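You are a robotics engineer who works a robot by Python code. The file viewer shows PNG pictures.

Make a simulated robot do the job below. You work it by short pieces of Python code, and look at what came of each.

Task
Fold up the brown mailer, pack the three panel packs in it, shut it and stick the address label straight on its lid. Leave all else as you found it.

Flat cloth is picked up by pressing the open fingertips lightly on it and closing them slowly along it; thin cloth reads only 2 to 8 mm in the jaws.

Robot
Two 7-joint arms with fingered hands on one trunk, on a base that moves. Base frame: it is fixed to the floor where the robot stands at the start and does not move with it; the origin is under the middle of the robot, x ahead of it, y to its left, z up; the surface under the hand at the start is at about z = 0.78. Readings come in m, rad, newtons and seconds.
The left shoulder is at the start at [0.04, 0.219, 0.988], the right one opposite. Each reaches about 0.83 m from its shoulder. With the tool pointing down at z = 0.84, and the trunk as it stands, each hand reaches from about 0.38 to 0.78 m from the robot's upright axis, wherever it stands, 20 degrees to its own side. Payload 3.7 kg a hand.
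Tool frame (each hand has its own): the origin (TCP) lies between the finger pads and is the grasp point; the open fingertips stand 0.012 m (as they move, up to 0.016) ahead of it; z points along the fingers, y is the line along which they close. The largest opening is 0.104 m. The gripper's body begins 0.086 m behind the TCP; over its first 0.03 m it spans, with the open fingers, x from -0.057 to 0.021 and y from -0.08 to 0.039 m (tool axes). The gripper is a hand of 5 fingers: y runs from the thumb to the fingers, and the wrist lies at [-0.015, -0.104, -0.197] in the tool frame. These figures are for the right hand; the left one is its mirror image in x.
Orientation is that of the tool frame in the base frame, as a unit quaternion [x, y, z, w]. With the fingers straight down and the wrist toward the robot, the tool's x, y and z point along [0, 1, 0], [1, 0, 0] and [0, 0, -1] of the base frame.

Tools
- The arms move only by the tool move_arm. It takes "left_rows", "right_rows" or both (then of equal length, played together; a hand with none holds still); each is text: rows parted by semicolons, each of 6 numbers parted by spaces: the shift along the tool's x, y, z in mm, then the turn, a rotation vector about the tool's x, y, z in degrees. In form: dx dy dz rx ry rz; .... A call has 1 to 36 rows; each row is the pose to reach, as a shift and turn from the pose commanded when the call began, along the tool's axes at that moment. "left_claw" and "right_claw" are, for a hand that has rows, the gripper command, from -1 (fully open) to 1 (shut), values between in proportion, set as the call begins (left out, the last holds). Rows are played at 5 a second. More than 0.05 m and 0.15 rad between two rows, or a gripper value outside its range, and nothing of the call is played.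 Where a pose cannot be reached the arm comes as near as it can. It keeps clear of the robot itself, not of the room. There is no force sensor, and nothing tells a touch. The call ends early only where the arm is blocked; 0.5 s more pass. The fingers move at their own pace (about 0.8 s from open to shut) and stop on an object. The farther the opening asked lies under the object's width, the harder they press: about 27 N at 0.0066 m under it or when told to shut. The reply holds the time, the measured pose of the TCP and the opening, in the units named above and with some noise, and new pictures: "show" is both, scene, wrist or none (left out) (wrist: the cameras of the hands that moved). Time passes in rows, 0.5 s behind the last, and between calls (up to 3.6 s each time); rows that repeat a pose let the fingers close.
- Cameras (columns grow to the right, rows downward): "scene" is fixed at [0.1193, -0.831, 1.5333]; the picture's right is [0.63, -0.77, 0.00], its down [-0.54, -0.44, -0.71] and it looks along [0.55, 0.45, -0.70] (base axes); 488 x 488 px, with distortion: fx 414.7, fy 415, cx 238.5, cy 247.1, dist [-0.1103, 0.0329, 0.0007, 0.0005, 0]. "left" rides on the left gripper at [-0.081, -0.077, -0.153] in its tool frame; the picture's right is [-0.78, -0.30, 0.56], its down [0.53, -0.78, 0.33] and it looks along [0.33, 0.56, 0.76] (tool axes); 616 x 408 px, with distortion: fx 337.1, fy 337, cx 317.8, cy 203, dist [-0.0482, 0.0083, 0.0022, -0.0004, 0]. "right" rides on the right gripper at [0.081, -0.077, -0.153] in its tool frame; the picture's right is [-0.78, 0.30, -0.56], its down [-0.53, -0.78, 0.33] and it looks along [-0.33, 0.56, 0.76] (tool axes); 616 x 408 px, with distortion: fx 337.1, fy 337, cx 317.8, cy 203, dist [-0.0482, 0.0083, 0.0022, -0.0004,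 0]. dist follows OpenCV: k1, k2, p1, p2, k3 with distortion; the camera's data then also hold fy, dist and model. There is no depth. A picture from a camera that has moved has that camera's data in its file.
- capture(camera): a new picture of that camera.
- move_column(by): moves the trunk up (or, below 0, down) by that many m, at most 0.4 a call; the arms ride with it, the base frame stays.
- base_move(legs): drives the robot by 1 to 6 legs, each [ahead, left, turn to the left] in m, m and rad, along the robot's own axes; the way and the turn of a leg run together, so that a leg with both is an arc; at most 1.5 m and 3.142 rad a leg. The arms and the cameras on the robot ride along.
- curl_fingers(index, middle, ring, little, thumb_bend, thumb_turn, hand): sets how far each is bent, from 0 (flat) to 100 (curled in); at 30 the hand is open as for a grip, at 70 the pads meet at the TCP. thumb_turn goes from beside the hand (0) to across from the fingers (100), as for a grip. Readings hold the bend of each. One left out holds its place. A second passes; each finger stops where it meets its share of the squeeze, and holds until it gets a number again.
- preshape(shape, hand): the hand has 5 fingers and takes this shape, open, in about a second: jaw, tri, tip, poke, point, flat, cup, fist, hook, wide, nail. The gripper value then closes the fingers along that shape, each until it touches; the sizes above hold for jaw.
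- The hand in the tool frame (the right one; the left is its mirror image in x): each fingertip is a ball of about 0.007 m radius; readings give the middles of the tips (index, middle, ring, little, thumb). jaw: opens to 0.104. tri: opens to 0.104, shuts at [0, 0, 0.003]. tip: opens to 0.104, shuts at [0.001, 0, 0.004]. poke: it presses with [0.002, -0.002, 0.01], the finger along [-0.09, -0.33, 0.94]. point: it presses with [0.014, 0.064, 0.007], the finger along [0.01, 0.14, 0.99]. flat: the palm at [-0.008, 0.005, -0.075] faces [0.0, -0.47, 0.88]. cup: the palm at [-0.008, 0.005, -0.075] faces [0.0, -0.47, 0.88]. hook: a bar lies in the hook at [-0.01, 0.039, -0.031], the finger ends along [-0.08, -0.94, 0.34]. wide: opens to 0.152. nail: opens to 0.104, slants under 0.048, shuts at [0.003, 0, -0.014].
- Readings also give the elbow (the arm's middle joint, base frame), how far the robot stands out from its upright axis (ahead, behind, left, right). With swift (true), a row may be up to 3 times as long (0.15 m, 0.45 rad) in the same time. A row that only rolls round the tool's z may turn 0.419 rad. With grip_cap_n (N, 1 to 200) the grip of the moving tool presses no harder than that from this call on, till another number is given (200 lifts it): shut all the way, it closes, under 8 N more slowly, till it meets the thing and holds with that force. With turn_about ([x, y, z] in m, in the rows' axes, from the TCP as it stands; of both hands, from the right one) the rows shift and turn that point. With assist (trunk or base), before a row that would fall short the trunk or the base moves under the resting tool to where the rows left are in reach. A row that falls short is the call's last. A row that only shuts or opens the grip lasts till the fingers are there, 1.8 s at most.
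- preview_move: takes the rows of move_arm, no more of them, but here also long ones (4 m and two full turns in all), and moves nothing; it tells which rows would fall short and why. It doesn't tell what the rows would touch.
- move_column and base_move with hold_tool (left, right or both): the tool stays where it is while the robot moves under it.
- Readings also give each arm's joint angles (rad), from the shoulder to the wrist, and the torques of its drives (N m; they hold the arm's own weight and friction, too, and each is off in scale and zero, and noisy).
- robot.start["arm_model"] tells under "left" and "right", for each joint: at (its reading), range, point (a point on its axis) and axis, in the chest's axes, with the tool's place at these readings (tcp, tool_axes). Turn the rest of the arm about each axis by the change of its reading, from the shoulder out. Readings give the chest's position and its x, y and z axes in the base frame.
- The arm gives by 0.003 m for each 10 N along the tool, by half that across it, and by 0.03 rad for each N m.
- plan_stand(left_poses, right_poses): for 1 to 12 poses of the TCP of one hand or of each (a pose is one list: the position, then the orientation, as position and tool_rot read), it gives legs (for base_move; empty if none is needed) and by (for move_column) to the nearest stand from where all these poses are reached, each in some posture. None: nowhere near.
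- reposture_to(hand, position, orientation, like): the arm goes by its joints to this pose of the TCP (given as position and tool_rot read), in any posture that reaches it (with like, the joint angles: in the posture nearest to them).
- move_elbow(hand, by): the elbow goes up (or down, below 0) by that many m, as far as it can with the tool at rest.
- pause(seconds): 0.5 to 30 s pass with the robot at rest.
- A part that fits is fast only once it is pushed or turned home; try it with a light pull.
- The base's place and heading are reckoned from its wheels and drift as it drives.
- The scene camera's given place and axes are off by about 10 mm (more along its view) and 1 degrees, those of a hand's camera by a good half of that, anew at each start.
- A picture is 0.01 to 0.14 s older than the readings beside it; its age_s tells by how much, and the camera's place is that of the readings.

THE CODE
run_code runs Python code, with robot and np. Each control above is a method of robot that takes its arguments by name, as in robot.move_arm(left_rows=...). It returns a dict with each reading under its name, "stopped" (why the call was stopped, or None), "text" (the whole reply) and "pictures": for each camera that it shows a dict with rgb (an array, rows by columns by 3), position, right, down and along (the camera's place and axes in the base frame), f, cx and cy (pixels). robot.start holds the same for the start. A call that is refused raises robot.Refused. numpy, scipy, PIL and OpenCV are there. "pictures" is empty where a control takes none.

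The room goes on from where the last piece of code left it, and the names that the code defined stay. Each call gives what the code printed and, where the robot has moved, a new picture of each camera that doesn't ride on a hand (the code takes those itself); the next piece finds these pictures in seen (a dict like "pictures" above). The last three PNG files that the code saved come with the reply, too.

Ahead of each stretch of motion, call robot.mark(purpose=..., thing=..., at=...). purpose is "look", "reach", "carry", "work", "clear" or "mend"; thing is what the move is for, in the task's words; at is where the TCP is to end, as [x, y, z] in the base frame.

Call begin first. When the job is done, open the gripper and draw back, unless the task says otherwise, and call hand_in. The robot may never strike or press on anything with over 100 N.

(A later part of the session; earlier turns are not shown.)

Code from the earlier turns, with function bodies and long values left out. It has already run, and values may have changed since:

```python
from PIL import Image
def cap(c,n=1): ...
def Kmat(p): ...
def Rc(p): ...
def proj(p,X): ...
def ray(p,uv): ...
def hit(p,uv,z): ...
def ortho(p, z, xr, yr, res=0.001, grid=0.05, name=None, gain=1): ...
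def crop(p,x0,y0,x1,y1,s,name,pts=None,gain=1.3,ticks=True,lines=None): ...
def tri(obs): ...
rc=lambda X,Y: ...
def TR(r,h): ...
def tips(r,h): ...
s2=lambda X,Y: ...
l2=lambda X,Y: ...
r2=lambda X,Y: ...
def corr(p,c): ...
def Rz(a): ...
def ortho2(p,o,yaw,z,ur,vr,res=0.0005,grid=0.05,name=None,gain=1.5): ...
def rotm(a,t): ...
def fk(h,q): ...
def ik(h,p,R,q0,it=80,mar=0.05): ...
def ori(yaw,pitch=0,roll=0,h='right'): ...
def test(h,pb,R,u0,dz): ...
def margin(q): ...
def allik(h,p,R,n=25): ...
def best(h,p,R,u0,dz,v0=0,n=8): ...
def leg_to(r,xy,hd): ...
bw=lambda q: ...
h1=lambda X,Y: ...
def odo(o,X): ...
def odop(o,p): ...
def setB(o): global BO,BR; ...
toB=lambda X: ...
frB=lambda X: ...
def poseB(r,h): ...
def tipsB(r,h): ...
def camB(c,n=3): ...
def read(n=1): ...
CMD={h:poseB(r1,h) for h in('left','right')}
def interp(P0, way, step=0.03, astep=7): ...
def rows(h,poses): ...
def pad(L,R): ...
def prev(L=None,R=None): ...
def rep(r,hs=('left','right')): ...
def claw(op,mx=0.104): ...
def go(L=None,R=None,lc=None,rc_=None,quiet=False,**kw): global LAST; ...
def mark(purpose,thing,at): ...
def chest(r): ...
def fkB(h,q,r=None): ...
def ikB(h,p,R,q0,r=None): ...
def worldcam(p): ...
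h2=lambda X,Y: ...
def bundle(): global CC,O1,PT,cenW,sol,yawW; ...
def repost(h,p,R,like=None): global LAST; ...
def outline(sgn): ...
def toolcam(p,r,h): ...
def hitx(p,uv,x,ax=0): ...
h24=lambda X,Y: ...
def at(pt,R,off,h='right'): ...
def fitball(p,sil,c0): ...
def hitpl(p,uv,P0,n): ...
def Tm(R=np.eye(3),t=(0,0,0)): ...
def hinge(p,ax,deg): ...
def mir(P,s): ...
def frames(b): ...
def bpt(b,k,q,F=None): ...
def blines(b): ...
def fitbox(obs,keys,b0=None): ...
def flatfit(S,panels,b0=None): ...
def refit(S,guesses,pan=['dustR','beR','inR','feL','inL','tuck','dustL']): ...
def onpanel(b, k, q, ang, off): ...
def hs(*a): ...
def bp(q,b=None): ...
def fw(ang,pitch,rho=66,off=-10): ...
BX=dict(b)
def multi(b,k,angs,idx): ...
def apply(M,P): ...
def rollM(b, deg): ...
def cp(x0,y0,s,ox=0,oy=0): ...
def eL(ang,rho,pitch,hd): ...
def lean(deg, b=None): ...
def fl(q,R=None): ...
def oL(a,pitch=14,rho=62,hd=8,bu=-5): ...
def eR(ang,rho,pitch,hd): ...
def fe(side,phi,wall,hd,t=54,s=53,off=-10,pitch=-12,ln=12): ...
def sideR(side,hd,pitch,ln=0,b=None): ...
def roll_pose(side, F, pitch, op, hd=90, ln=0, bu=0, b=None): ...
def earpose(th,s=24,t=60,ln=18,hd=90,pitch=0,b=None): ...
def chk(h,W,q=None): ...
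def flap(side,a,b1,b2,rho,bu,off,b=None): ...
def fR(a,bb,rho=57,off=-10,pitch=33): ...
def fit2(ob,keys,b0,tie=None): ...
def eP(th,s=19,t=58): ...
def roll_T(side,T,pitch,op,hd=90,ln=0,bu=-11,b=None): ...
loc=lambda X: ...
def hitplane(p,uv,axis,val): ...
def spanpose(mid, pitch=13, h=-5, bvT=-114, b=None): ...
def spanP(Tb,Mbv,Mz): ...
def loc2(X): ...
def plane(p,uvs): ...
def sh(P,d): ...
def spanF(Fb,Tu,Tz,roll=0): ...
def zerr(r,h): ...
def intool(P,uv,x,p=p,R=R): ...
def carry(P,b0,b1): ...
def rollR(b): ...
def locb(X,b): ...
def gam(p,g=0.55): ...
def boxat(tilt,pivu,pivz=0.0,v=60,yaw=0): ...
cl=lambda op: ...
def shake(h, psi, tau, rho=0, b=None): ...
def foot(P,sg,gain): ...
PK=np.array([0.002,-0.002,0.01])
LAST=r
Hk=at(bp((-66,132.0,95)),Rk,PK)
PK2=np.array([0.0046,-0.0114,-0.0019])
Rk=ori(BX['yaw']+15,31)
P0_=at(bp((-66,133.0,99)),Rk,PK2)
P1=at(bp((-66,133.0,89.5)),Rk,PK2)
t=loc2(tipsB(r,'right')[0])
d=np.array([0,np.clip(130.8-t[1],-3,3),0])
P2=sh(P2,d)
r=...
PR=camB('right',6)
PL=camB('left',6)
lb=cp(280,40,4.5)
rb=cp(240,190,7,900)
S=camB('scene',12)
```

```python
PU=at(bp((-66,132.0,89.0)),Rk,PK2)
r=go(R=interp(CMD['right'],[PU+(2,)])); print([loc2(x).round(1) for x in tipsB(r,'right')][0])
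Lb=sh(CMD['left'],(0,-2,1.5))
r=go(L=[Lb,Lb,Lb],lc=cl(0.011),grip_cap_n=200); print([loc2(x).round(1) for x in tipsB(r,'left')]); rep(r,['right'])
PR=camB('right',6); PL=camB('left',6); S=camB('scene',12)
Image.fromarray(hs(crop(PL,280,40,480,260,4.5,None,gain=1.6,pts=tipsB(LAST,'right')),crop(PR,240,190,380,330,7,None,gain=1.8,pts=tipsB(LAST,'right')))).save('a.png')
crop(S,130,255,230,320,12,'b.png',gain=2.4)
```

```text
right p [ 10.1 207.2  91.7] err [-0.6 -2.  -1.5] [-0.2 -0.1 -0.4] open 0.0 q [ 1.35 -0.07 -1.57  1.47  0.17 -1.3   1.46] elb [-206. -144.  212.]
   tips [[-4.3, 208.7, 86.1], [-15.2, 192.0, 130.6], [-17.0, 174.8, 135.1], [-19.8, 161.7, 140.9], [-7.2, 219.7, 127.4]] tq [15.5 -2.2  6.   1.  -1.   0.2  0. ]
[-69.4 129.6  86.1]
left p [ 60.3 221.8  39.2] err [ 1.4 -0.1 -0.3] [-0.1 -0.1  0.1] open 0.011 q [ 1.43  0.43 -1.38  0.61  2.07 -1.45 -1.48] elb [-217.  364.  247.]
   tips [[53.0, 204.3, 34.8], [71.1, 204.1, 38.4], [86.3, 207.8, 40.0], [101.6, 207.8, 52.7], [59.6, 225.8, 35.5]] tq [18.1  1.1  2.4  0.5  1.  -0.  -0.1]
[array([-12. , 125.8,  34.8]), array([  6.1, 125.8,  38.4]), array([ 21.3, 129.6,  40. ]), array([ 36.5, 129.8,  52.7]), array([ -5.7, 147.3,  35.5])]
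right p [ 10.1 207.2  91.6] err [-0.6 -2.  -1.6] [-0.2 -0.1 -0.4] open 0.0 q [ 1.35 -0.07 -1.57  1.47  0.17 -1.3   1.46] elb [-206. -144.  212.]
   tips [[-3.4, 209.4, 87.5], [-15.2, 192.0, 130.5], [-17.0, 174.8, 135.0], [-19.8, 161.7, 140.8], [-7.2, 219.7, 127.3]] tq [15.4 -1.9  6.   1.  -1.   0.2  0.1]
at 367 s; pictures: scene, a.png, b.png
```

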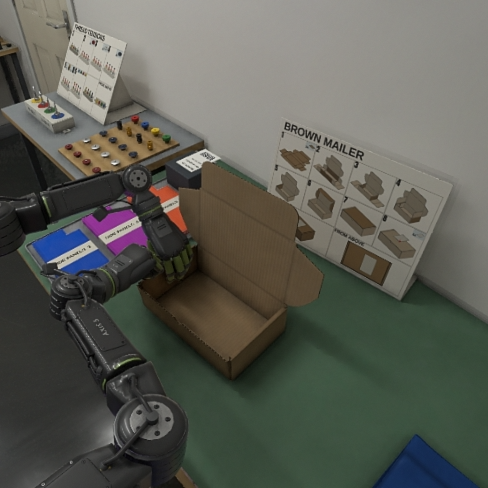

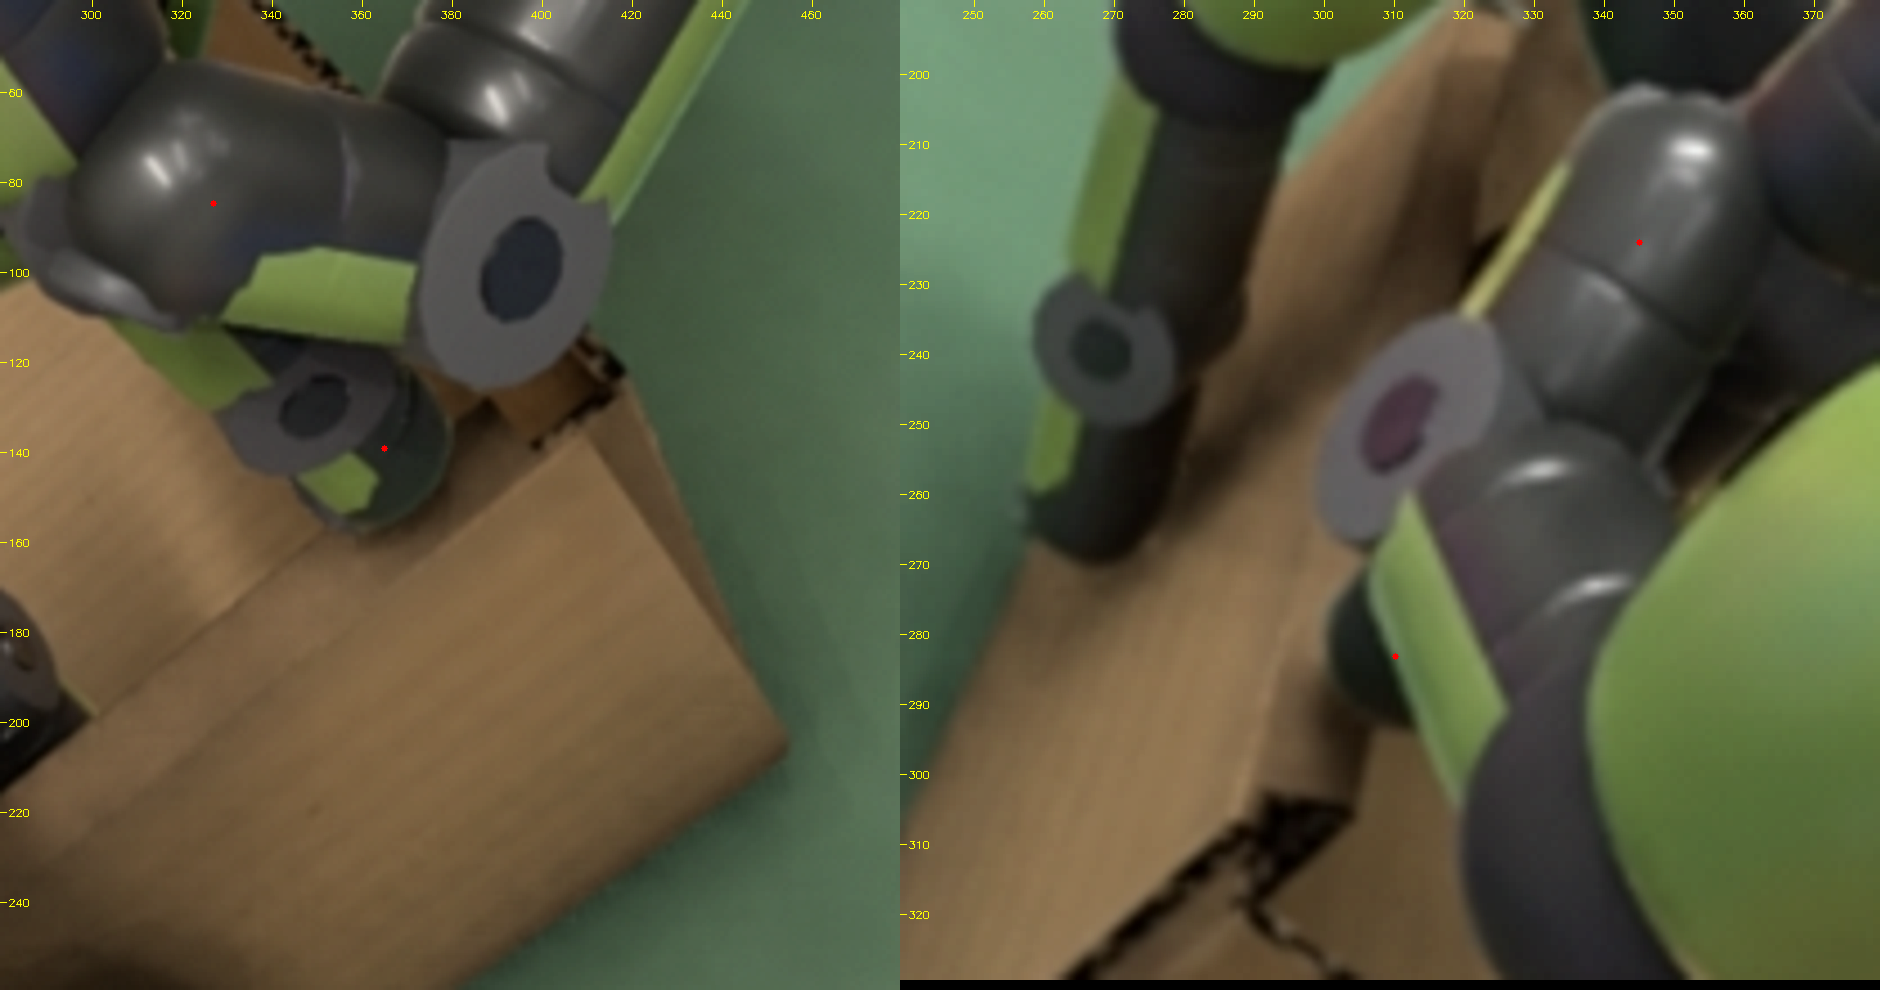

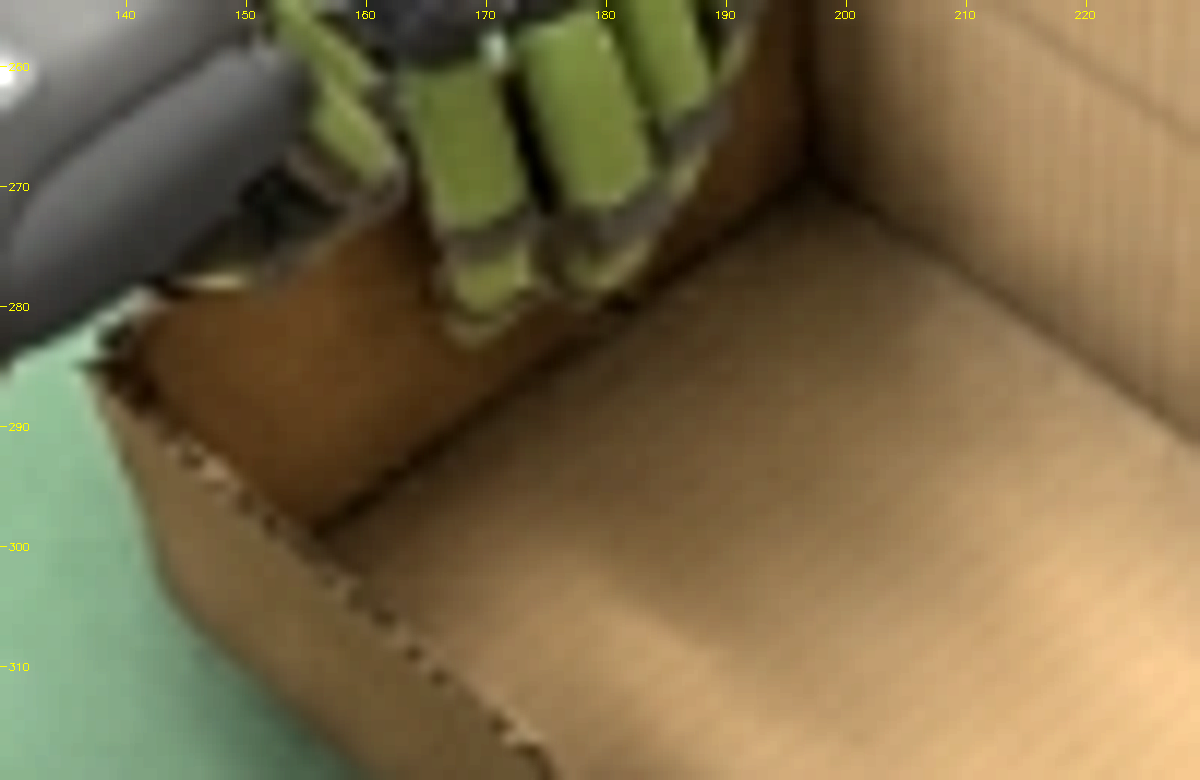

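```python
print(LAST['left_bend'],LAST['left_fingertips'])
r=robot.curl_fingers(index=58,middle=58,ring=59,little=60,hand='left'); LAST=r; print(r['left_bend'],r['left_fingertips']); rep(r)
PR=camB('right',6); PL=camB('left',6); S=camB('scene',12)
Image.fromarray(hs(crop(PL,280,40,480,260,4.5,None,gain=1.6,pts=tipsB(LAST,'right')),crop(PR,240,190,380,330,7,None,gain=1.8,pts=tipsB(LAST,'right')))).save('a.png')
crop(S,130,255,230,320,12,'b.png',gain=2.4)
```

```text
[62.0, 64.0, 66.0, 67.0, 71.0, 100.0] [[-0.0068, 0.0175, 0.0051], [0.0113, 0.0173, 0.0015], [0.0264, 0.0132, -0.0003], [0.0417, 0.0132, -0.0129], [-0.0009, -0.0041, 0.0036]]
[59.0, 57.0, 57.0, 60.0, 74.0, 100.0] [[-0.009, 0.0219, 0.0038], [0.0113, 0.024, 0.0046], [0.0256, 0.0252, -0.0012], [0.0419, 0.0223, -0.0129], [-0.0019, -0.0053, 0.0039]]
left p [ 60.4 221.7  38.9] err [ 1.5 -0.2 -0.6] [-0.1 -0.1  0.2] open 0.0136 q [ 1.43  0.43 -1.38  0.61  2.07 -1.45 -1.47] elb [-217.  364.  247.]
   tips [[50.8, 199.9, 35.9], [71.1, 197.2, 35.2], [85.3, 195.9, 41.1], [101.7, 198.7, 52.7], [58.7, 226.9, 34.9]] tq [18.2  2.3  2.2  1.2  1.  -0.  -0.1]
right p [ 10.1 207.2  91.6] err [-0.6 -2.  -1.6] [-0.2 -0.1 -0.4] open 0.0 q [ 1.35 -0.07 -1.57  1.47  0.17 -1.3   1.46] elb [-206. -144.  212.]
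   tips [[-3.4, 209.4, 87.5], [-15.2, 192.0, 130.5], [-17.0, 174.8, 135.0], [-19.8, 161.7, 140.8], [-7.2, 219.7, 127.3]] tq [15.3 -2.   6.   1.  -1.   0.2  0.1]
at 369 s; pictures: scene, a.png, b.png
```

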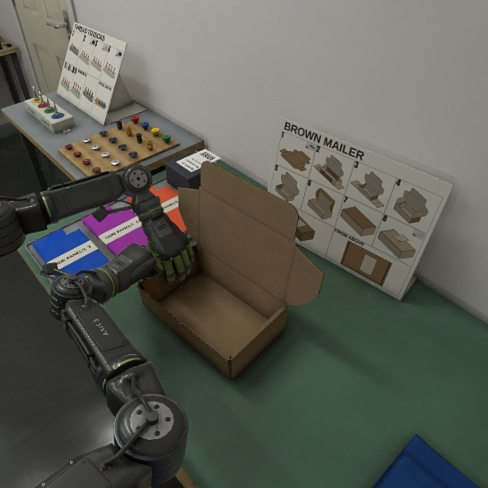

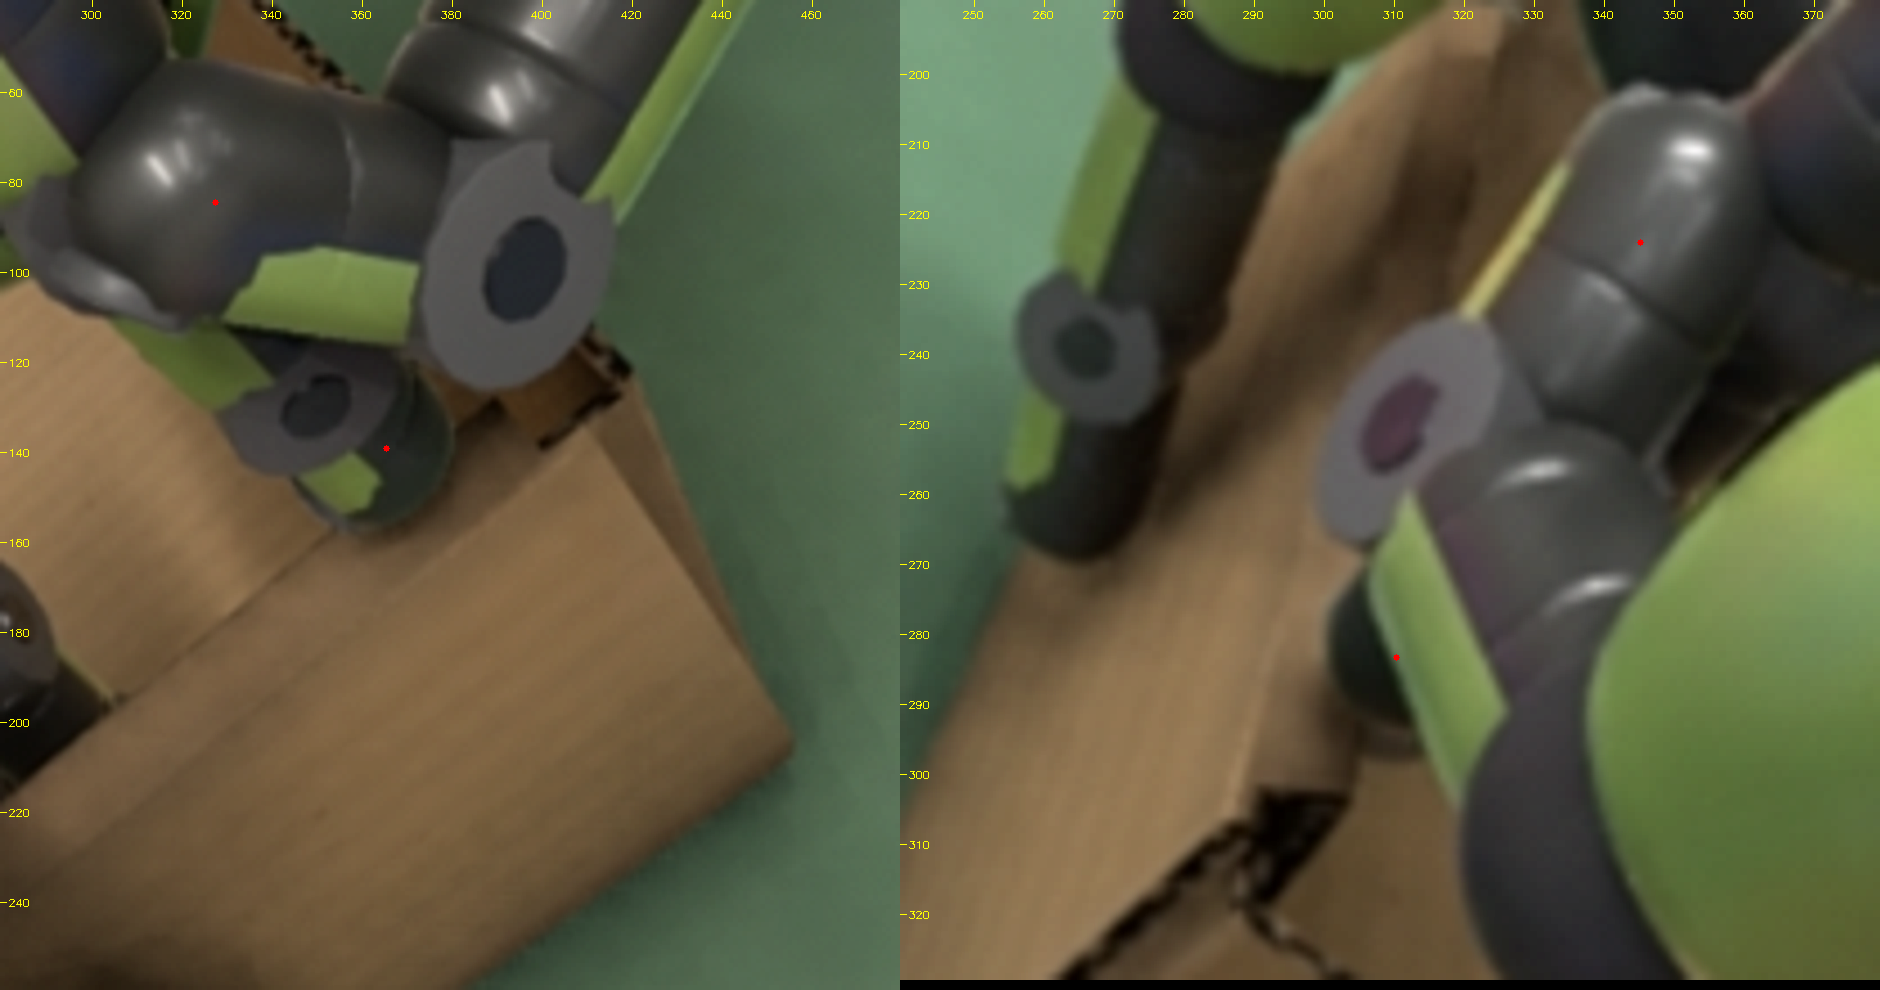

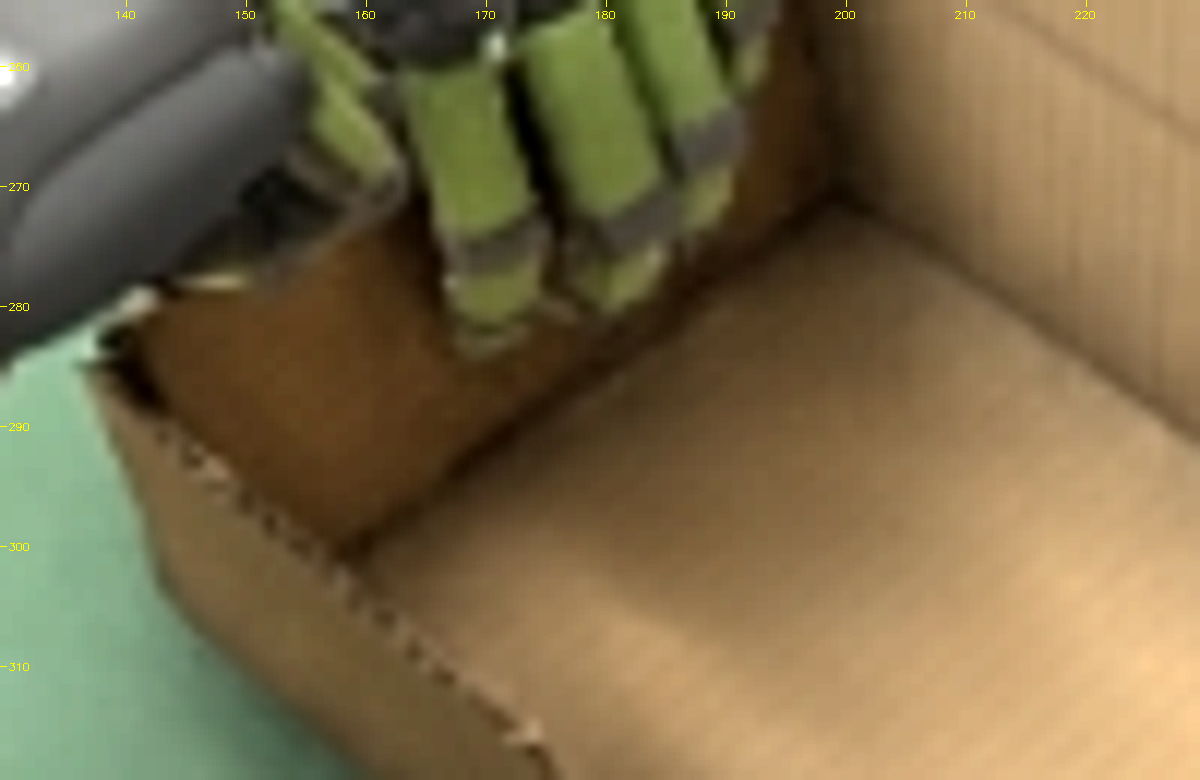

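```python
print(BX)
print(CMD['left'][0],CMD['right'][0])
print(poseB(LAST,'left')[0],poseB(LAST,'right')[0])
print(PU)
print(LAST['text'][:3000])
```

```text
{'u': np.float64(63.832338214555065), 'v': np.float64(78.40905940428794), 'yaw': np.float64(-0.5452815517806727), 'z': 0, 'tilt': 0, 'roll': 0, 'front': np.float64(84.81629277013447), 'back': np.float64(84.93728105657287), 'lid': 0, 'tuck': 0.0, 'feL': 90, 'beL': 90, 'outL': 90, 'topL': 90, 'inL': 90, 'dustL': 0.0, 'feR': np.float64(86.8999028249488), 'beR': np.float64(88.70641252431078), 'outR': 90, 'topR': 90, 'inR': 90, 'dustR': 0.0}
[0.059 0.222 0.039] [0.011 0.209 0.093]
[0.06  0.222 0.039] [0.01  0.207 0.092]
(array([0.011, 0.209, 0.093]), array([[-0.25 ,  0.83 ,  0.499],
       [ 0.968,  0.214,  0.129],
       [ 0.   ,  0.515, -0.857]]))
t: 368.6
left_position: [0.5264, -0.2766, 0.8233]
left_tool_rot: [0.996, -0.083, -0.001, 0.018]
left_opening: 0.0136
left_shape: fingers
left_bend: [59.0, 57.0, 57.0, 60.0, 74.0, 100.0]
left_fingertips: [[-0.009, 0.0219, 0.0038], [0.0113, 0.024, 0.0046], [0.0256, 0.0252, -0.0012], [0.0419, 0.0223, -0.0129], [-0.0019, -0.0053, 0.0039]]
left_joint angles: [1.433, 0.431, -1.382, 0.613, 2.068, -1.45, -1.471]
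left_joint torques: [18.23, 2.33, 2.24, 1.15, 1.02, -0.05, -0.14]
left_elbow: [0.2716, -0.0972, 1.0318]
right_position: [0.4745, -0.284, 0.876]
right_tool_rot: [0.643, 0.717, 0.198, 0.18]
right_opening: 0.0
right_shape: poke
right_bend: [76.0, 93.0, 95.0, 96.0, 100.0, 87.0]
right_fingertips: [[0.0054, -0.0129, -0.0029], [-0.0088, -0.0041, -0.0478], [-0.025, -0.0069, -0.0547], [-0.0371, -0.009, -0.0626], [0.0162, 0.0067, -0.0377]]
right_joint angles: [1.349, -0.068, -1.569, 1.47, 0.171, -1.3, 1.464]
right_joint torques: [15.32, -2.03, 6.04, 1.01, -1.05, 0.16, 0.07]
right_elbow: [0.2124, -0.602, 0.9964]
trunk travel left (down, up): [-0.308, 0.163]
robot x, y, heading: [-0.1049, -0.3769, -0.144]
stands out: [0.674, 0.395, 0.399, 0.275]
chest position: [-0.103, -0.3772, 1.0681]
chest axes: [[0.9892, -0.1468, -0.0028], [0.1468, 0.9892, -0.0014], [0.003, 0.001, 1.0]]
at 369 s; pictures: none, as the robot has not moved
```

```python
from PIL import Image
PL=camB('left');PR=camB('right');PS=camB('scene')
Image.fromarray(gam(PL)['rgb'] if isinstance(gam(PL),dict) else gam(PL)).resize((1232,816),Image.LANCZOS).save('l.png')
Image.fromarray(gam(PR)['rgb'] if isinstance(gam(PR),dict) else gam(PR)).resize((1232,816),Image.LANCZOS).save('r.png')
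Image.fromarray(PS['rgb'].astype(np.uint8)).resize((976,976),Image.LANCZOS).save('s.png')
```

```text
at 369 s; pictures: l.png, r.png, s.png
```

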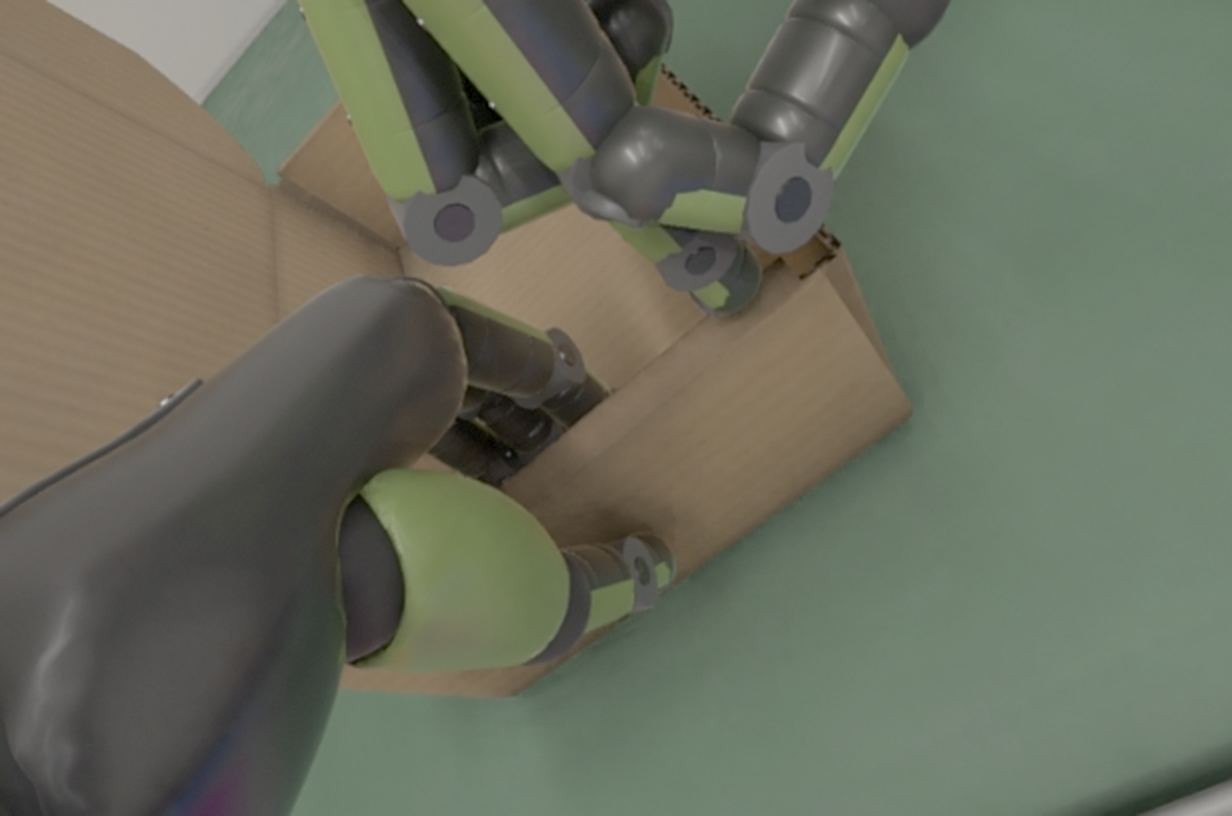

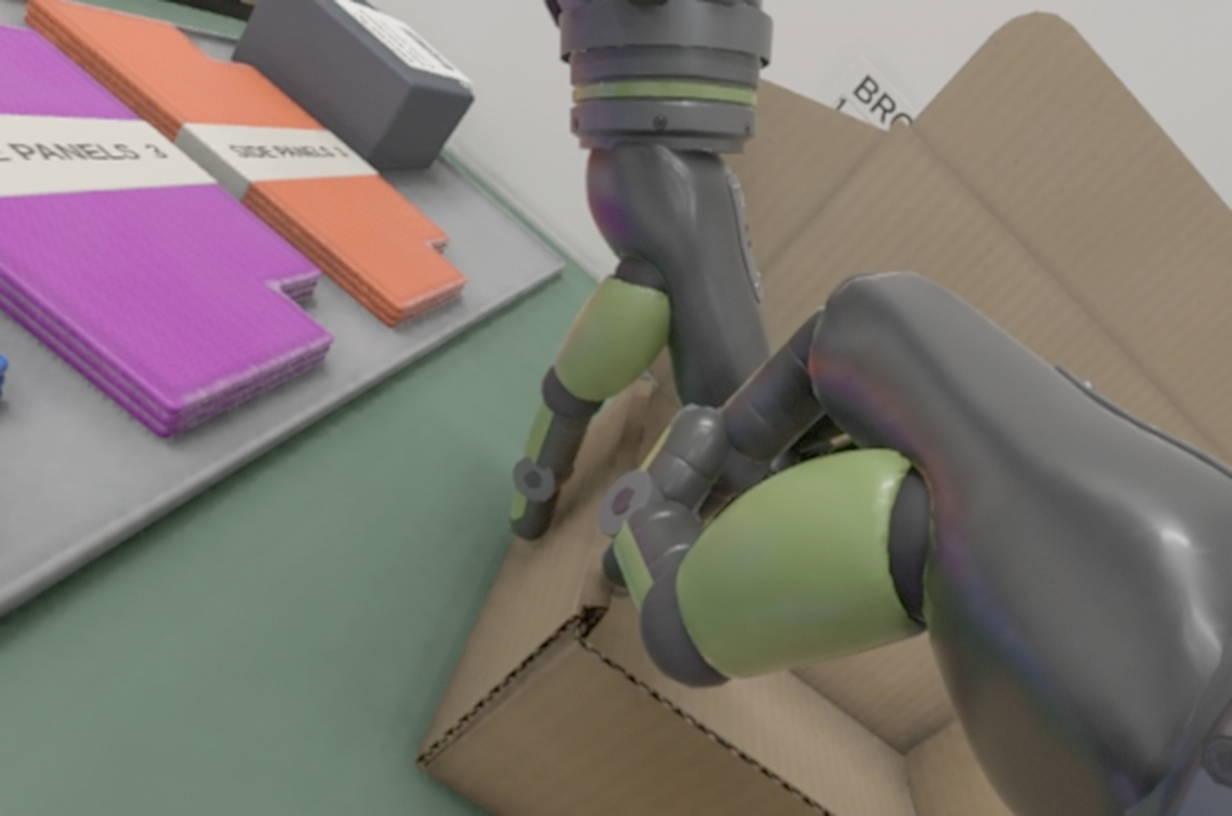

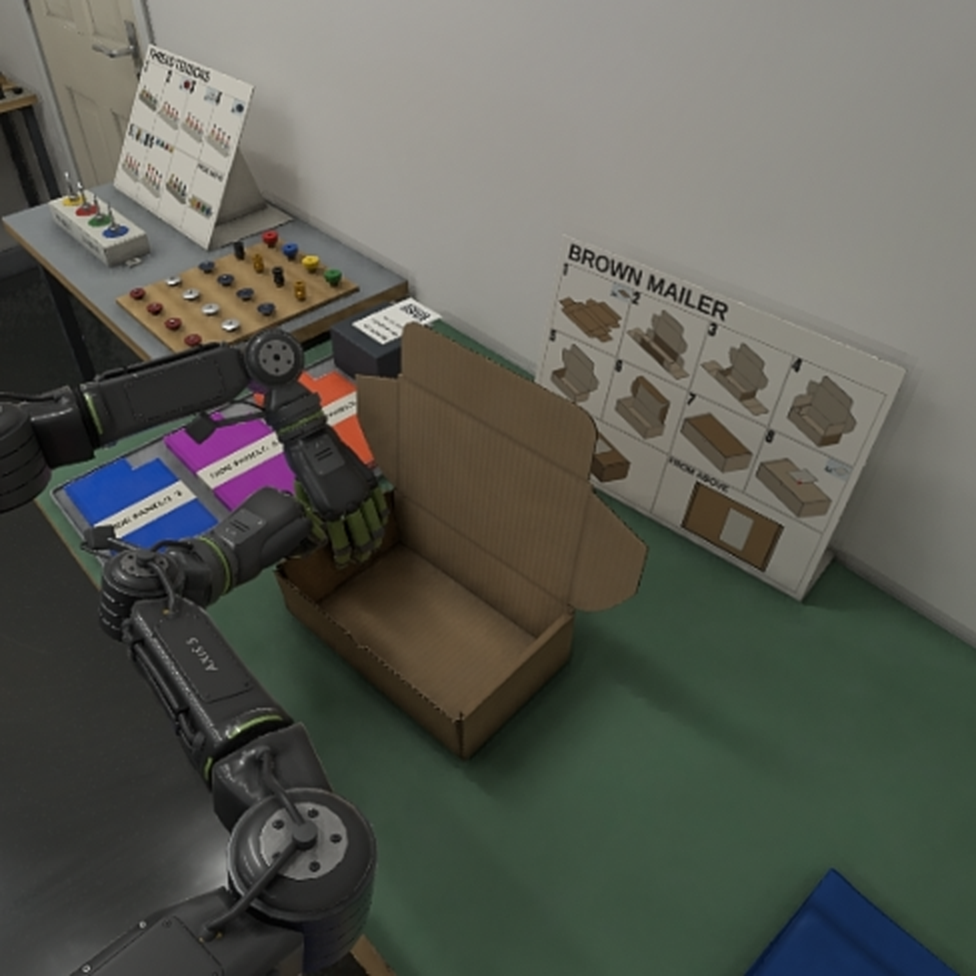

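```python
P1=sh(PU,(0,1,-9))
print(P1[0])
mark('work','left side wall of the mailer',P1[0])
r=go(R=interp(CMD['right'],[(P1[0],P1[1],3)]))
print('zerr',zerr(r,'right'))
r=robot.curl_fingers(index=66,middle=66,ring=66,little=68,hand='left');LAST=r
print(r['left_bend'],r['left_fingertips'],r['left_opening']); print('zerr',zerr(r,'right'), poseB(r,'right')[0], poseB(r,'left')[0])
print([k for k in r.keys()])
PL=camB('left');PR=camB('right');PS=camB('scene')
crop(gam(PL),200,60,480,300,4,'l.png',gain=1.0); crop(gam(PR),180,160,420,400,4,'r.png',gain=1.0); crop(gam(PS),120,220,260,340,7,'s.png',gain=1.0)
```

```text
[0.011 0.21  0.084]
right p [  8.7 209.4  90. ] err [-1.9 -0.9  5.8] [ 0.1 -0.3 -0.2] open 0.0 q [ 1.35 -0.07 -1.58  1.46  0.17 -1.29  1.48] elb [-210. -146.  216.]
   tips [[-1.2, 211.4, 86.0], [-16.5, 193.9, 128.8], [-18.3, 176.7, 133.2], [-21.1, 163.5, 138.9], [-8.7, 221.7, 125.7]] tq [11.3 -0.8  3.  -0.7  0.2  0.1 -0.1]
zerr [-1.914 -0.88   5.803]
[62.0, 65.0, 66.0, 68.0, 70.0, 100.0] [[-0.0038, 0.0153, 0.0044], [0.0094, 0.0137, 0.0039], [0.0268, 0.0121, -0.0001], [0.0425, 0.0118, -0.0116], [-0.0001, -0.0063, 0.0039]] 0.0071
zerr [-0.2   -0.138  2.003] [0.01  0.21  0.086] [0.06  0.222 0.04 ]
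['stopped', 'text', 't', 'left_position', 'left_tool_rot', 'left_opening', 'left_shape', 'left_bend', 'left_fingertips', 'left_joint angles', 'left_joint torques', 'left_elbow', 'right_position', 'right_tool_rot', 'right_opening', 'right_shape', 'right_bend', 'right_fingertips', 'right_joint angles', 'right_joint torques', 'right_elbow', 'trunk travel left (down, up)', 'robot x, y, heading', 'stands out', 'chest position', 'chest axes', 'pictures']
at 371 s; pictures: scene, l.png, r.png, s.png
```

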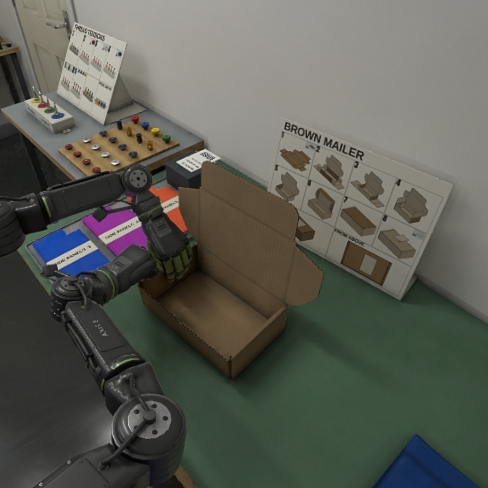

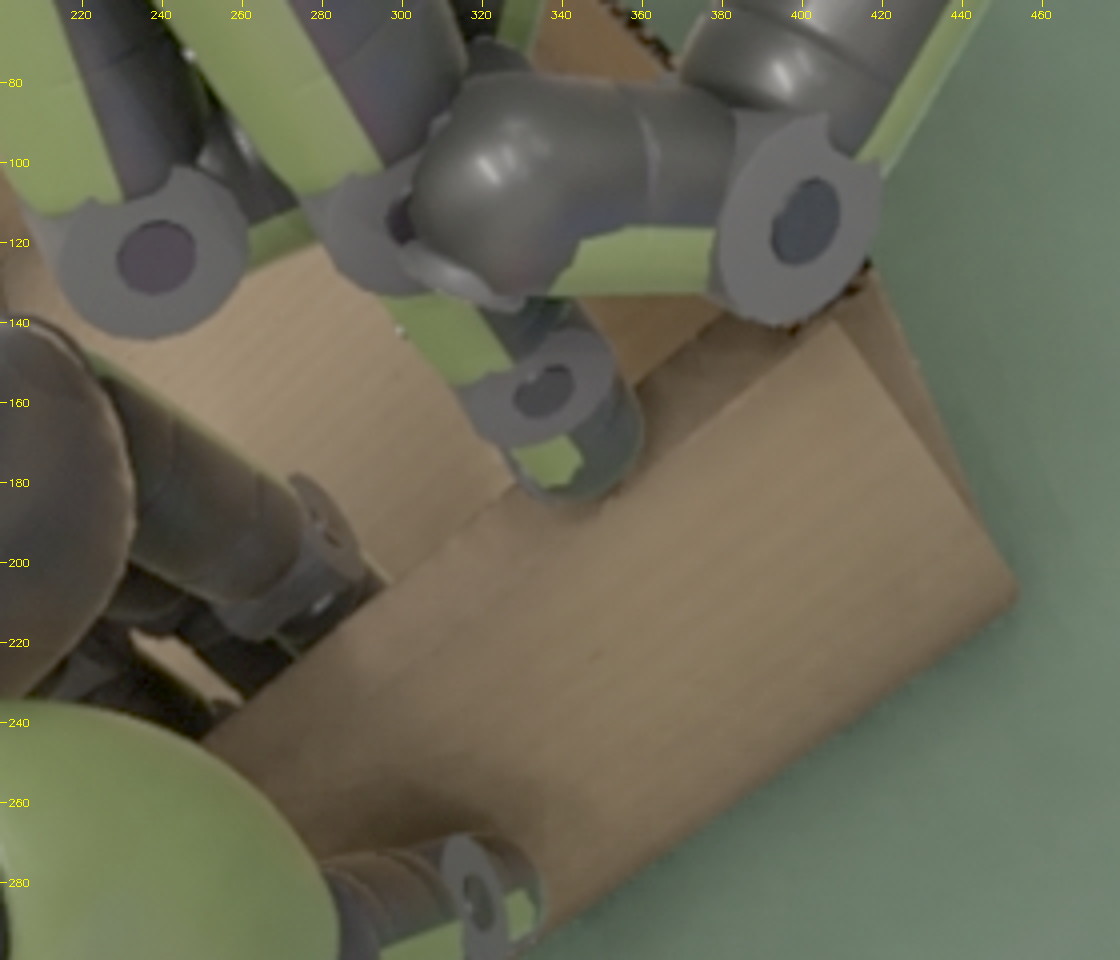

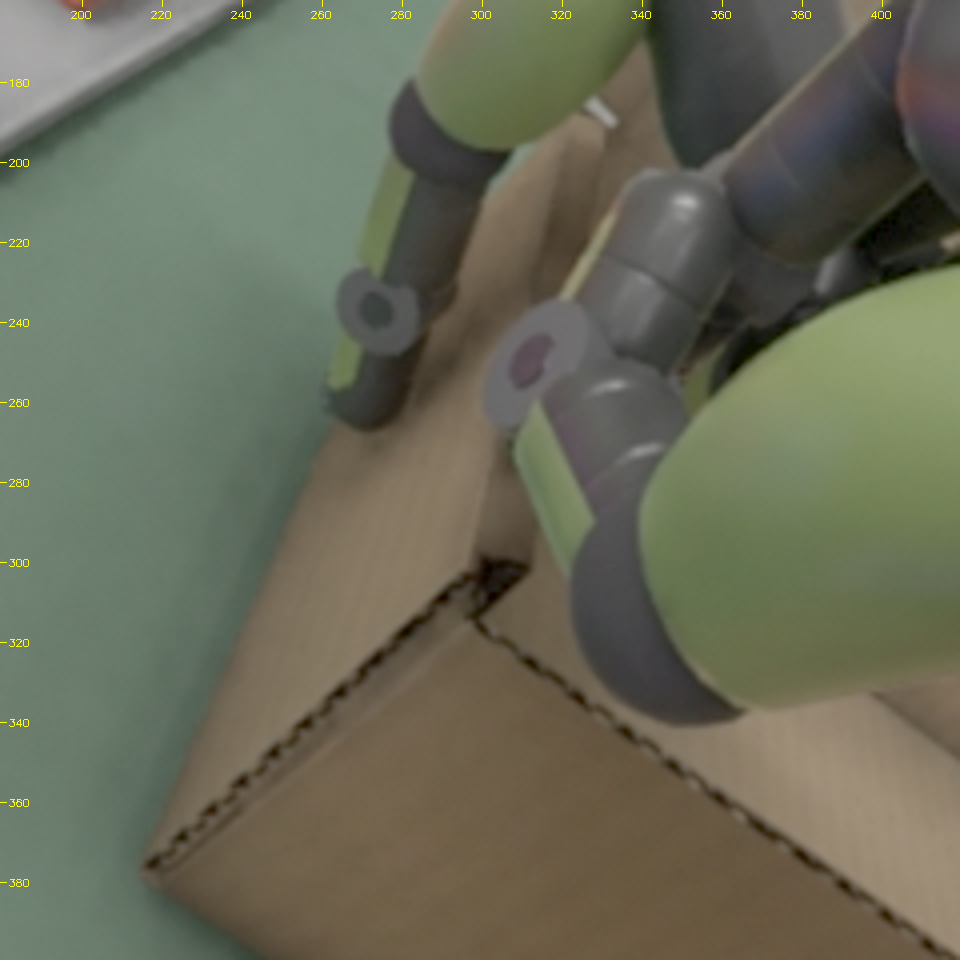

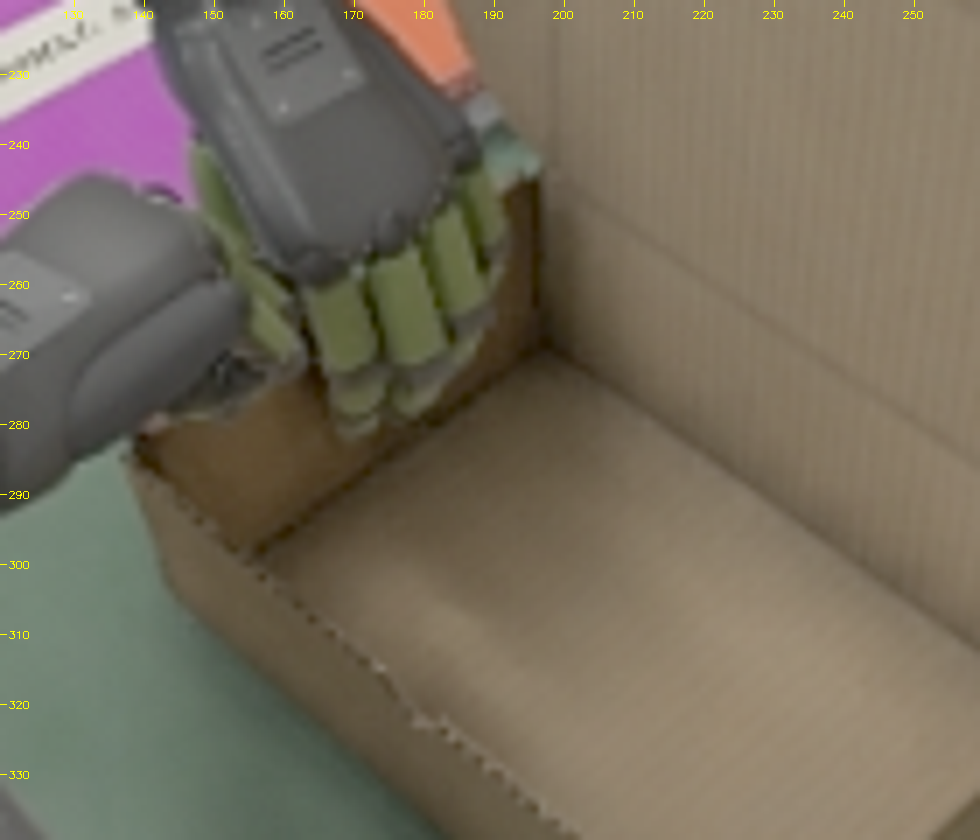

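```python
print(r['text'][-600:])
print(tipsB(r,'right')*1000)
print(tipsB(r,'left')*1000)
a=crop(gam(PR),280,270,340,330,14,None,gain=1.1); b=crop(gam(PL),360,100,440,170,12,None,gain=1.1)
Image.fromarray(hs(a,b)).save('r.png')
```

```text
ingertips: [[0.002, -0.0003, 0.0025], [-0.0088, -0.0041, -0.0478], [-0.025, -0.0069, -0.0547], [-0.0371, -0.009, -0.0626], [0.0151, 0.0084, -0.0355]]
right_joint angles: [1.344, -0.075, -1.588, 1.454, 0.162, -1.285, 1.484]
right_joint torques: [13.08, -0.23, 4.35, -0.59, -0.53, -0.18, -0.01]
right_elbow: [0.2112, -0.6039, 1.0006]
trunk travel left (down, up): [-0.308, 0.163]
robot x, y, heading: [-0.1049, -0.3768, -0.144]
stands out: [0.673, 0.395, 0.396, 0.276]
chest position: [-0.1042, -0.3775, 1.0696]
chest axes: [[0.9892, -0.1469, -0.0017], [0.1469, 0.9892, -0.0011], [0.0019, 0.0008, 1.0]]
[[ 10.966 212.32   83.953]
 [-14.724 194.52  124.994]
 [-16.455 177.341 129.439]
 [-19.133 164.151 135.103]
 [ -4.176 221.929 120.962]]
[[ 56.193 206.284  35.996]
 [ 69.435 207.501  36.452]
 [ 86.876 208.718  40.409]
 [102.579 208.957  51.907]
 [ 60.545 227.766  35.721]]
at 371 s; pictures: r.png
```

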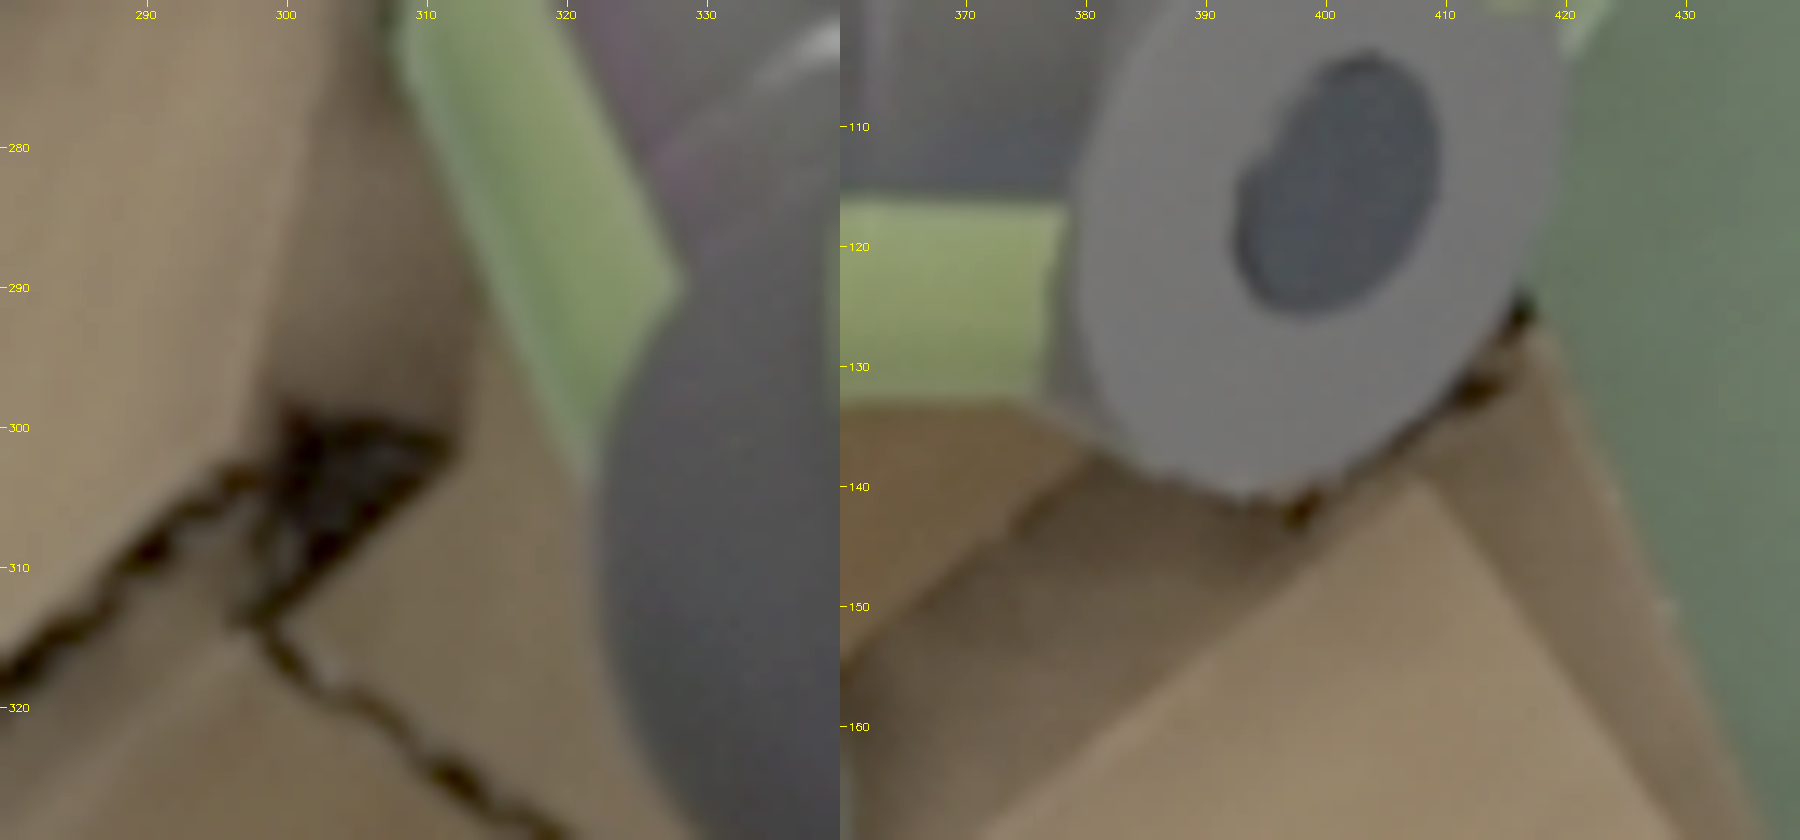

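```python
P2=sh(P1,(0,0,-10))
r=go(R=interp(CMD['right'],[(P2[0],P2[1],3)]))
print(r['right_bend'],r['right_fingertips'][0],r['left_bend'])
print(tipsB(r,'left')*1000)
PL=camB('left');PR=camB('right');PS=camB('scene')
a=crop(gam(PR),260,250,360,350,9,None,gain=1.1); b=crop(gam(PL),300,100,440,220,7,None,gain=1.1)
Image.fromarray(hs(a,b)).save('r.png')
crop(gam(PS),120,220,260,340,7,'s.png',gain=1.0)
```

```text
right p [  8.9 209.6  76.3] err [-1.7 -0.7  2.1] [ 0.1 -0.6  0.2] open 0.0 q [ 1.32 -0.08 -1.6   1.45  0.13 -1.27  1.5 ] elb [-209. -143.  209.]
   tips [[33.1, 214.7, 83.3], [-16.5, 193.9, 114.9], [-18.2, 176.7, 119.4], [-20.9, 163.5, 125.0], [-15.5, 209.8, 109.0]] tq [12.6 -0.3  3.8 -0.4  0.1 -0.4 -0. ]
[51.0, 93.0, 95.0, 96.0, 100.0, 100.0] [-0.0012, 0.0247, 0.007] [63.0, 67.0, 66.0, 68.0, 70.0, 100.0]
[[ 57.308 207.39   35.839]
 [ 71.841 208.297  37.107]
 [ 87.143 208.25   40.309]
 [102.846 208.49   51.807]
 [ 60.236 228.126  35.891]]
at 372 s; pictures: scene, r.png, s.png
```

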